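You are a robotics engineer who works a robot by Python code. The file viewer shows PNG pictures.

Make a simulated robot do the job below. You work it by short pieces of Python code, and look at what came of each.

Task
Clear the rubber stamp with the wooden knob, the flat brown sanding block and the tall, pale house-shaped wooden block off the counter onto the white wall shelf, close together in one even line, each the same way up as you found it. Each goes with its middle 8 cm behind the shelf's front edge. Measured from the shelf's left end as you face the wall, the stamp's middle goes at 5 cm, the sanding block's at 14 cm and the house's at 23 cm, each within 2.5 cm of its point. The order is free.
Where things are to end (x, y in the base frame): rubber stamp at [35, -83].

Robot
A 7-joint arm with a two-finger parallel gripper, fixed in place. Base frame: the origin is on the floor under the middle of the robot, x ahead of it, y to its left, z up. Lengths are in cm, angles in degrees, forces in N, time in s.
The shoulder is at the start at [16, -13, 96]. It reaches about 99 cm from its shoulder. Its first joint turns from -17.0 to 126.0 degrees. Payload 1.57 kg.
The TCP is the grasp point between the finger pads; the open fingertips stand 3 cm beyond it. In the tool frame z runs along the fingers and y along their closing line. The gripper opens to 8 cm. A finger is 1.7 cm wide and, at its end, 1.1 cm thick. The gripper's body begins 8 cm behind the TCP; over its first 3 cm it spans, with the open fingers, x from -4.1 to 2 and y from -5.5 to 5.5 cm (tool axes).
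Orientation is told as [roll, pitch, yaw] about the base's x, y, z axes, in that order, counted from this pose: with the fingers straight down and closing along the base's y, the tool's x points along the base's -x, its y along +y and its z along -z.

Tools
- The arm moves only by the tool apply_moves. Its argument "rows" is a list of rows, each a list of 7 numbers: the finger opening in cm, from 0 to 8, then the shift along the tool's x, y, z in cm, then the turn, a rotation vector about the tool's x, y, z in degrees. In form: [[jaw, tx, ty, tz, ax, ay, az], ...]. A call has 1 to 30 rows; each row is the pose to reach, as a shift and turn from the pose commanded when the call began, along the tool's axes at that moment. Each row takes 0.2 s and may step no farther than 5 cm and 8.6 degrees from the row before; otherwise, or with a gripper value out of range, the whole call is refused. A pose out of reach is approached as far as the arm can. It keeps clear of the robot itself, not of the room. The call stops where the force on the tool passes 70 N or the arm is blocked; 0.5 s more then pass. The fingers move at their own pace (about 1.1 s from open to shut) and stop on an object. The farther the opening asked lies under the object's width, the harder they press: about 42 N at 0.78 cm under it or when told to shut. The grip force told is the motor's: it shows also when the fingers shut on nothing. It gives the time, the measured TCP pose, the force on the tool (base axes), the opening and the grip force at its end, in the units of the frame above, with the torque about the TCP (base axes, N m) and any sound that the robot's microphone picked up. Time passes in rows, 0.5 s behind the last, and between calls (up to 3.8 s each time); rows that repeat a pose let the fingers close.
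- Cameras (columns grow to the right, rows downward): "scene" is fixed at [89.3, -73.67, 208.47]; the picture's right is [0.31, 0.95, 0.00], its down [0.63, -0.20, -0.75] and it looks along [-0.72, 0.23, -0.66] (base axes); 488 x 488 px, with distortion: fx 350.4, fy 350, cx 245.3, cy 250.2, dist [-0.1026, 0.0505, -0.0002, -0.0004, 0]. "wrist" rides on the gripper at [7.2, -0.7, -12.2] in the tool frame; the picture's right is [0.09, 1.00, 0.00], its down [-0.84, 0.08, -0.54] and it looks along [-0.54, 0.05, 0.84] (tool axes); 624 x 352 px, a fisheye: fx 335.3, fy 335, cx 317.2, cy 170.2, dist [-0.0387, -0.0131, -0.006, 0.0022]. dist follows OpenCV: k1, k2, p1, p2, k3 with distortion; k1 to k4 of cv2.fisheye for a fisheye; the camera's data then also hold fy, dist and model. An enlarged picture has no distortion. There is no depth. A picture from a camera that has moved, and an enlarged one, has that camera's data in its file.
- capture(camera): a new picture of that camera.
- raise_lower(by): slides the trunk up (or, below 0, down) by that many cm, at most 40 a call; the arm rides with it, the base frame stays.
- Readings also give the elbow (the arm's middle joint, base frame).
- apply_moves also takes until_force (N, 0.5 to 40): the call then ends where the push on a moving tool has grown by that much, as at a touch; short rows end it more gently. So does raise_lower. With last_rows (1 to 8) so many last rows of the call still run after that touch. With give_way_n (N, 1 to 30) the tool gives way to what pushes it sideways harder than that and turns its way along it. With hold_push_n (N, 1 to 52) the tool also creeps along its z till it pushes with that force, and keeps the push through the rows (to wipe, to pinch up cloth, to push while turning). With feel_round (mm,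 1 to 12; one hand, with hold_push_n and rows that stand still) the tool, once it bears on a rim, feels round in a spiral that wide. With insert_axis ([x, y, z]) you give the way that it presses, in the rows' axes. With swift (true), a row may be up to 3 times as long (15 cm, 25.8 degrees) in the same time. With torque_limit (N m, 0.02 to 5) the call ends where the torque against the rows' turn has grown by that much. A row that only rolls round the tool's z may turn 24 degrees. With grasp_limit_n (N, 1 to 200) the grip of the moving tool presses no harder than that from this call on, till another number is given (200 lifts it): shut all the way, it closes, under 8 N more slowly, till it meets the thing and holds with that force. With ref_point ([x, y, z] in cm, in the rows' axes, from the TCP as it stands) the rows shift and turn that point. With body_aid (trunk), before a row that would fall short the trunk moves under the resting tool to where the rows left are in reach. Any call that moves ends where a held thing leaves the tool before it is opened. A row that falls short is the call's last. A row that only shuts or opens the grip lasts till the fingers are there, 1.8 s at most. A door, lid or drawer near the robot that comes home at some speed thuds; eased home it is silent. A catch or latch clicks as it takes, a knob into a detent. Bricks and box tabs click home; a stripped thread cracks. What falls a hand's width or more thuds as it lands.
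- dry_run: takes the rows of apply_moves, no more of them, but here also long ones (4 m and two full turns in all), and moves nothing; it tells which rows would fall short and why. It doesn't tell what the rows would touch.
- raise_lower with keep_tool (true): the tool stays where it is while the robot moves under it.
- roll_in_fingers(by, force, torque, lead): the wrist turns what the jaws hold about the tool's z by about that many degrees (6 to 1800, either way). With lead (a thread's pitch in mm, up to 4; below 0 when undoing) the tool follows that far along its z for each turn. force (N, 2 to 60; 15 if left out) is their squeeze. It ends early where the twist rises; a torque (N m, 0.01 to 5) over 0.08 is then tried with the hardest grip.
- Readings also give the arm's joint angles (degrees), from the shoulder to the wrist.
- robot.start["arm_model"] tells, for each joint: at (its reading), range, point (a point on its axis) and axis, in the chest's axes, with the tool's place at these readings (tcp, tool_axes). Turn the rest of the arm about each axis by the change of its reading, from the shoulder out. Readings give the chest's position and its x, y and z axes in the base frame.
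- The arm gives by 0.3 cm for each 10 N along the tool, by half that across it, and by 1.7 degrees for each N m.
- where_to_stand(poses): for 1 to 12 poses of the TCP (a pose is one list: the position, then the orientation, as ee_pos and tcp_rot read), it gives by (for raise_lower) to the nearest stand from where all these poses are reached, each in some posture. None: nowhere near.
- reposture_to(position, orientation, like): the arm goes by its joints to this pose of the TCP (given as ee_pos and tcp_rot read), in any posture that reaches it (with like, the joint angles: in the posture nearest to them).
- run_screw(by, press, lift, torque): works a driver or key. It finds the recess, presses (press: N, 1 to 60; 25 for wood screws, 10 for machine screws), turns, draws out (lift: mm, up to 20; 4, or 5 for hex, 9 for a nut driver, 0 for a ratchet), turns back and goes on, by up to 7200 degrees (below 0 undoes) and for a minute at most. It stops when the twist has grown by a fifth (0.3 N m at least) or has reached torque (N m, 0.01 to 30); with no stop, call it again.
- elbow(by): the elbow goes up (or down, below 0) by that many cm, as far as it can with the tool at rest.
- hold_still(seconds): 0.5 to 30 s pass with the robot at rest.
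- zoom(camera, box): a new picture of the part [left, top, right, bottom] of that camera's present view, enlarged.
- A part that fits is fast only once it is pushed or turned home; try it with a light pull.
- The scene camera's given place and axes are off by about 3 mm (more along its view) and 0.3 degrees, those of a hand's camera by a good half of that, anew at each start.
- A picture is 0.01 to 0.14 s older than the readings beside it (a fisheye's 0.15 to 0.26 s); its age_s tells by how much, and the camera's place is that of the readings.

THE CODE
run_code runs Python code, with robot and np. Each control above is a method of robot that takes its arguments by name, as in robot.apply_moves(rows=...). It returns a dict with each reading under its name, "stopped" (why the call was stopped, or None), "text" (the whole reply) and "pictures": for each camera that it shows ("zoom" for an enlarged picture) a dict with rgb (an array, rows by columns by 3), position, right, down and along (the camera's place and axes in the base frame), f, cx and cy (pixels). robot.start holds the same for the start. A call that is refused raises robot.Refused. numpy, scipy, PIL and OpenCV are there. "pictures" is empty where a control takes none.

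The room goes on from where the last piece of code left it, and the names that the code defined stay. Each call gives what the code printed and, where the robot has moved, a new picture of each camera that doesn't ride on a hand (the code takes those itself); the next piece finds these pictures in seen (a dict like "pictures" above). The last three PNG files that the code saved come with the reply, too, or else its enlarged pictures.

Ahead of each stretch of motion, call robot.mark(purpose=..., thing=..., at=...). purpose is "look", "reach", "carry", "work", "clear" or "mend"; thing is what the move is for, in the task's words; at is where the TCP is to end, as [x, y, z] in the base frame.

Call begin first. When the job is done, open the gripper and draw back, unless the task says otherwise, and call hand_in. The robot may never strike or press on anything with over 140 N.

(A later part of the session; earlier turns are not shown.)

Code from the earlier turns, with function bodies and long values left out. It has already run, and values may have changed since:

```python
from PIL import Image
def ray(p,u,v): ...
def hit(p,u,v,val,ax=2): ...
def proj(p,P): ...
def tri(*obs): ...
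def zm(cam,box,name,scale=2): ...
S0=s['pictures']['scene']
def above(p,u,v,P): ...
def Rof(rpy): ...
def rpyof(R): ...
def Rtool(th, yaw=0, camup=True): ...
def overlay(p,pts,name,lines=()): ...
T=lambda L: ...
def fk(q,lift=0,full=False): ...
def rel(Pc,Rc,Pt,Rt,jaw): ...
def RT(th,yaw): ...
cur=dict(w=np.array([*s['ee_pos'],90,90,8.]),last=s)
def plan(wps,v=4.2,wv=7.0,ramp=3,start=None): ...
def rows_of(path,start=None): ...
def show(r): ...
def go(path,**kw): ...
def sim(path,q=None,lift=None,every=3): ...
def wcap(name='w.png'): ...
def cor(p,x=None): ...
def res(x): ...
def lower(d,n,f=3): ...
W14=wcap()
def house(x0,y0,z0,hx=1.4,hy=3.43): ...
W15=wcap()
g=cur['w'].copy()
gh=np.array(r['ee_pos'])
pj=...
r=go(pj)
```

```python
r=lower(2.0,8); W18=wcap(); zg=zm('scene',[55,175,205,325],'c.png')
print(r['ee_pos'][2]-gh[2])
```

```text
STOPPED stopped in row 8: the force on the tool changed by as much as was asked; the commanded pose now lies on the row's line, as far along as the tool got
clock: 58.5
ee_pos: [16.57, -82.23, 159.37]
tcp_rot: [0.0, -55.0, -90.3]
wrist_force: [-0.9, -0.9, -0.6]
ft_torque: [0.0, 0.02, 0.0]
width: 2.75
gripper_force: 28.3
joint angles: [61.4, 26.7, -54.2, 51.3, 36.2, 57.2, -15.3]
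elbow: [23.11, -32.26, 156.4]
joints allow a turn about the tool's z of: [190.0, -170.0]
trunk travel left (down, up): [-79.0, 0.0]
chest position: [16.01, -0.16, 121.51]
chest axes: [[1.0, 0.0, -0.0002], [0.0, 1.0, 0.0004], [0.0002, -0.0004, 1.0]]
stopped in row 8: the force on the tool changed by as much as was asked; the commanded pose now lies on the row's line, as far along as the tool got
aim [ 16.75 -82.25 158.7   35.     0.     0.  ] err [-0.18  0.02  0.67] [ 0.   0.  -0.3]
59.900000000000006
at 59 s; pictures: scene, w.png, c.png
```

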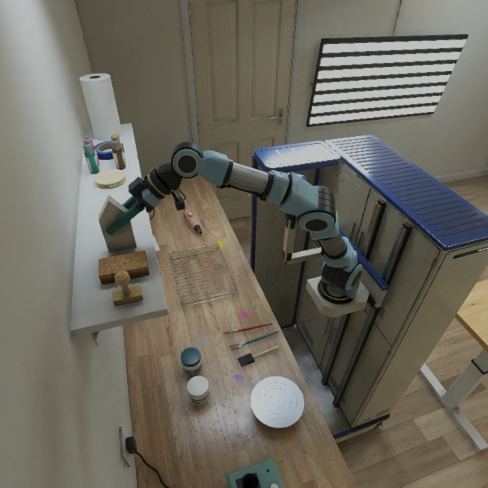

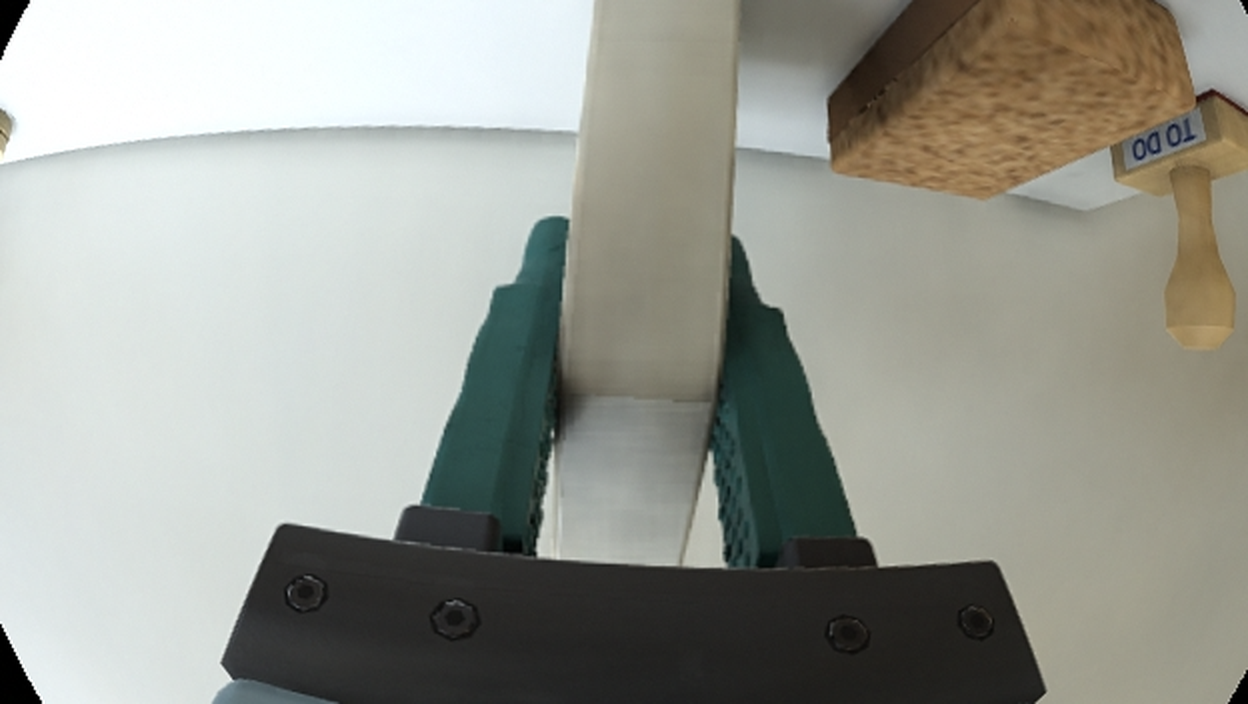

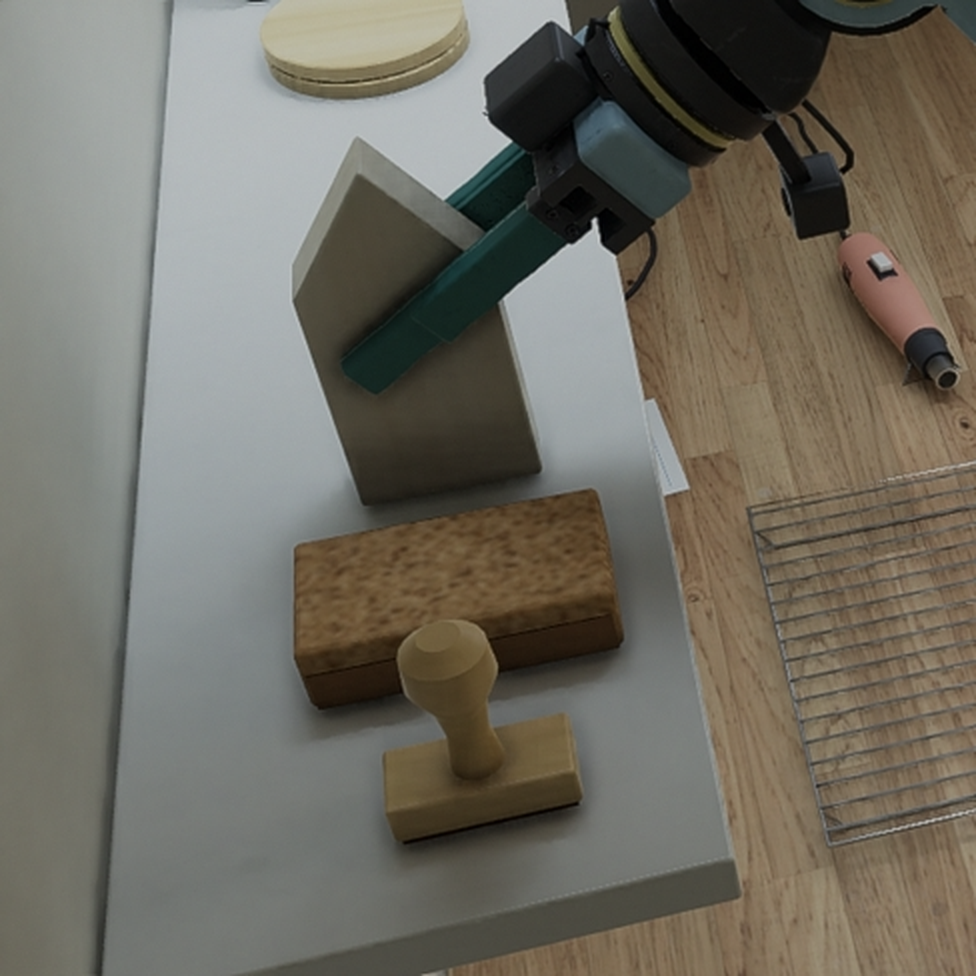

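```python
g=cur['w'].copy(); g[5]=6
pk=plan([[16.75,-74,161.3,35,0,6],[16.75,-62,161.5,35,0,7]],start=g,v=3.5)
t=robot.dry_run(rows=rows_of(pk))['text'];print(t)
if t.startswith('every'):
    robot.mark(purpose='clear',thing='house-shaped wooden block',at=[16.75,-62,161.5])
    r=go([g]); r=go(pk)
W19=wcap(); zf=zm('scene',[55,180,205,330],'c.png')
Sf=robot.capture(camera='scene')['pictures']['scene']
Image.fromarray(np.hstack([S0['rgb'][50:,50:340],Sf['rgb'][50:,50:340]])).resize((1450,1095),Image.LANCZOS).save('d.png')
```

```text
every row is in reach
clock: 59.3
ee_pos: [16.6, -82.26, 159.38]
tcp_rot: [0.0, -55.0, -90.3]
wrist_force: [-0.4, 0.5, 0.8]
mean force: [0.06, 0.02, -0.11]
ft_torque: [0.01, 0.0, -0.02]
width: 5.96
gripper_force: 0.0
joint angles: [61.3, 26.7, -54.2, 51.3, 36.2, 57.3, -15.2]
elbow: [23.11, -32.26, 156.4]
joints allow a turn about the tool's z of: [190.0, -170.0]
trunk travel left (down, up): [-79.0, 0.0]
chest position: [16.01, -0.16, 121.52]
chest axes: [[1.0, 0.0, -0.0002], [0.0, 1.0, 0.0004], [0.0002, -0.0004, 1.0]]
aim [ 16.75 -82.25 159.37  35.     0.     6.  ] err [-0.15 -0.01  0.01] [ 0.   0.  -0.3]
clock: 62.3
ee_pos: [16.46, -61.94, 161.3]
tcp_rot: [-0.4, -55.0, -89.8]
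wrist_force: [0.1, 0.0, -0.4]
ft_torque: [0.02, 0.04, -0.01]
width: 7.03
gripper_force: 0.0
joint angles: [31.4, -15.2, -40.9, 86.2, -27.2, 52.5, 19.7]
elbow: [8.25, -10.92, 161.38]
joints allow a turn about the tool's z of: [170.0, -190.0]
trunk travel left (down, up): [-79.0, 0.0]
chest position: [16.0, -0.12, 121.53]
chest axes: [[1.0, 0.0, -0.0001], [0.0, 1.0, 0.0001], [0.0001, -0.0001, 1.0]]
aim [ 16.75 -62.   161.5   35.     0.     7.  ] err [-0.29  0.06 -0.2 ] [-0.    0.23 -0.13]
at 62 s; pictures: scene, w.png, c.png, d.png
```

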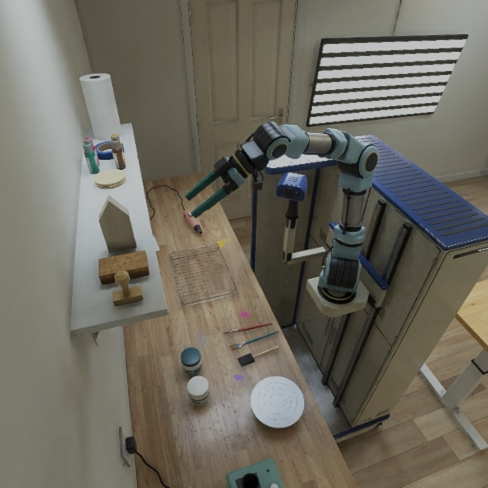

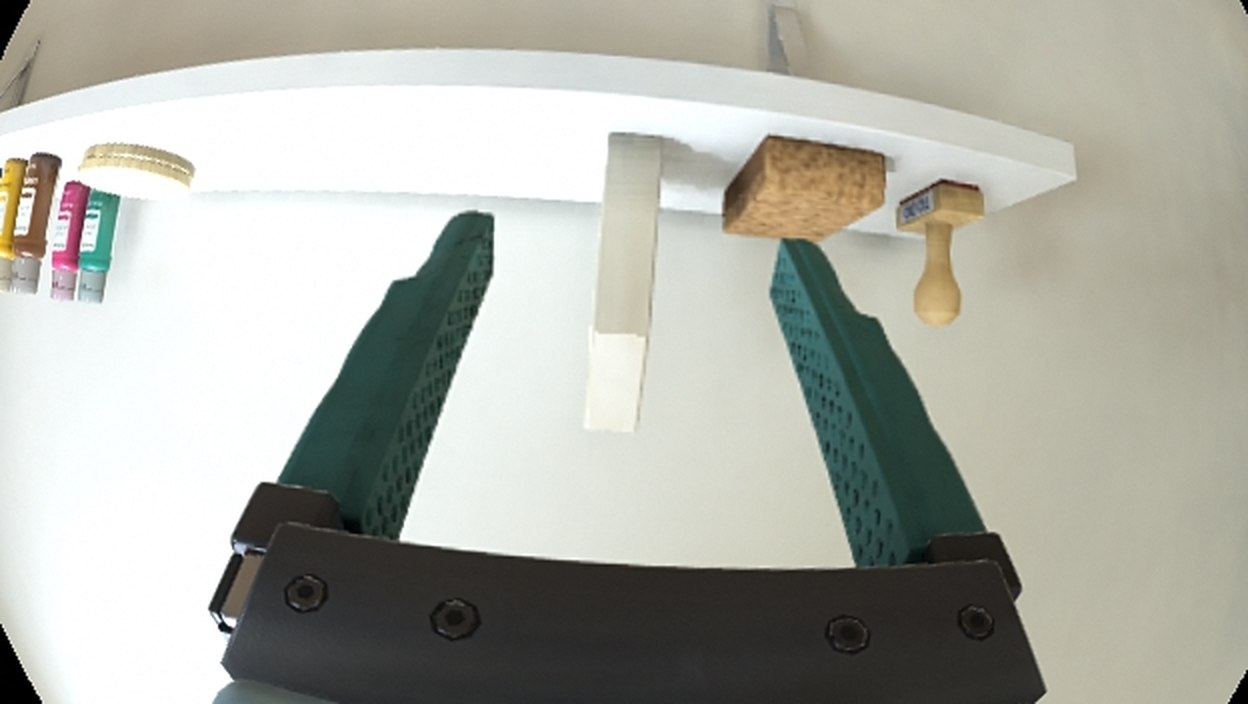

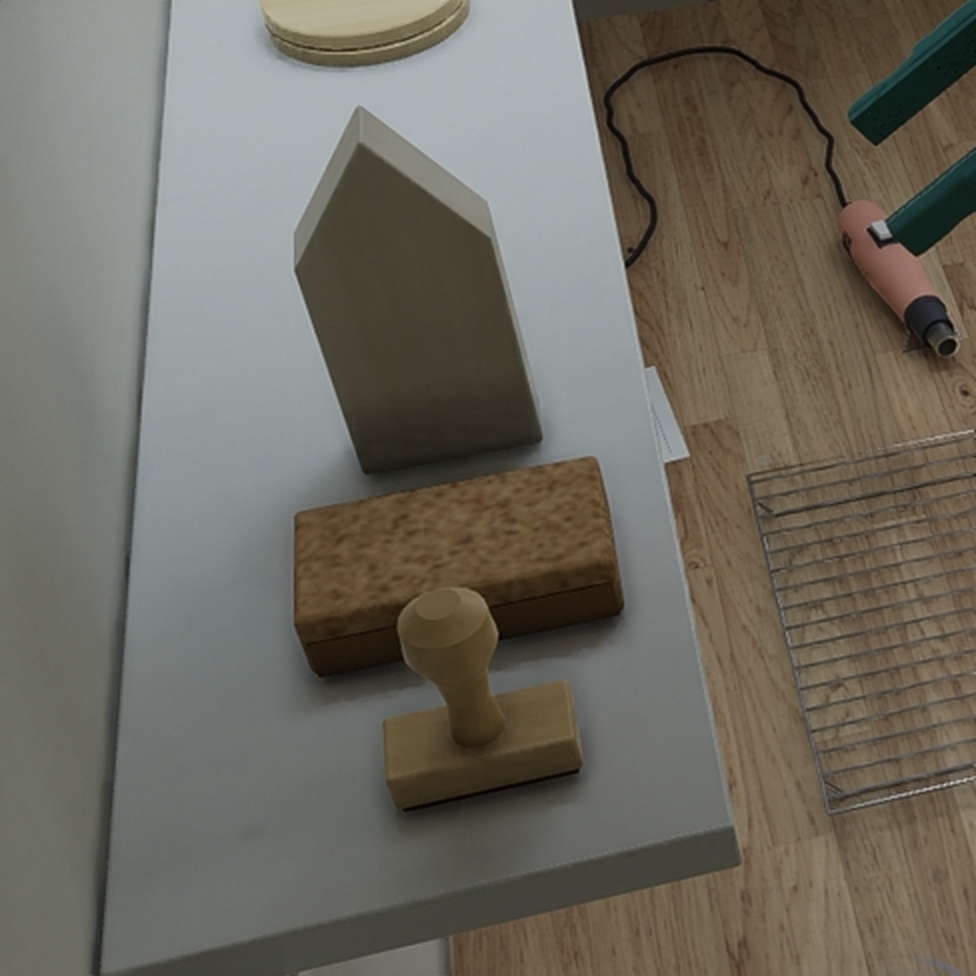

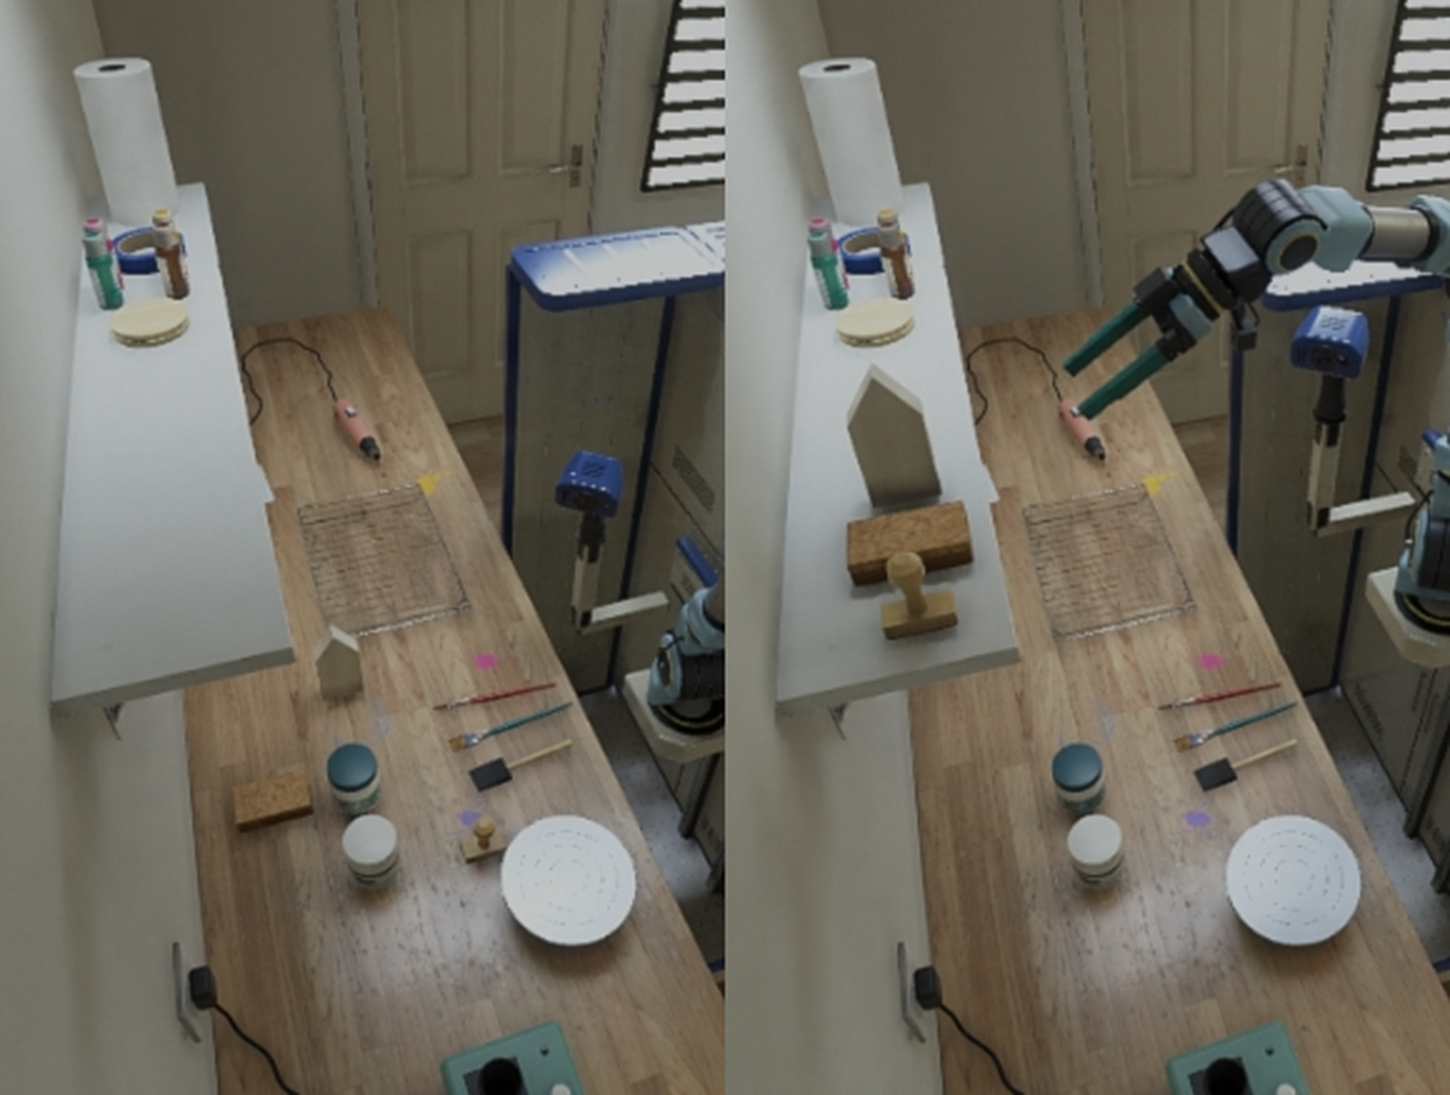

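```python
ZS=150.9;p=cor(zf)
c0=hit(p,731,826,ZS);c1=hit(p,577,20,ZS);e=(c1-c0)/np.linalg.norm(c1-c0);n=np.array([-e[1],e[0],0])
st=np.mean([hit(p,*u,ZS+1.8) for u in [(383,720),(570,680),(580,738),(390,780)]],0)
bl=np.mean([hit(p,*u,ZS+2.9) for u in [(294,512),(596,456),(614,560),(296,622)]],0)
ho=np.mean([hit(p,*u,ZS) for u in [(364,473),(543,441)]],0)+e*1.4
for nm,X in(('stamp',st),('block',bl),('house',ho)): print(nm,X,'from left end %.1f, behind edge %.1f'%((X-c0)@e,(X-c0)@n))
```

```text
stamp [ 34.4  -81.93 152.7 ] from left end 5.2, behind edge 7.4
block [ 25.51 -82.11 153.8 ] from left end 14.1, behind edge 7.7
house [ 16.01 -82.18 150.9 ] from left end 23.6, behind edge 7.8
at 62 s; pictures: none, as the robot has not moved
```

Request:
hand_in()

```text
Handed in.
```

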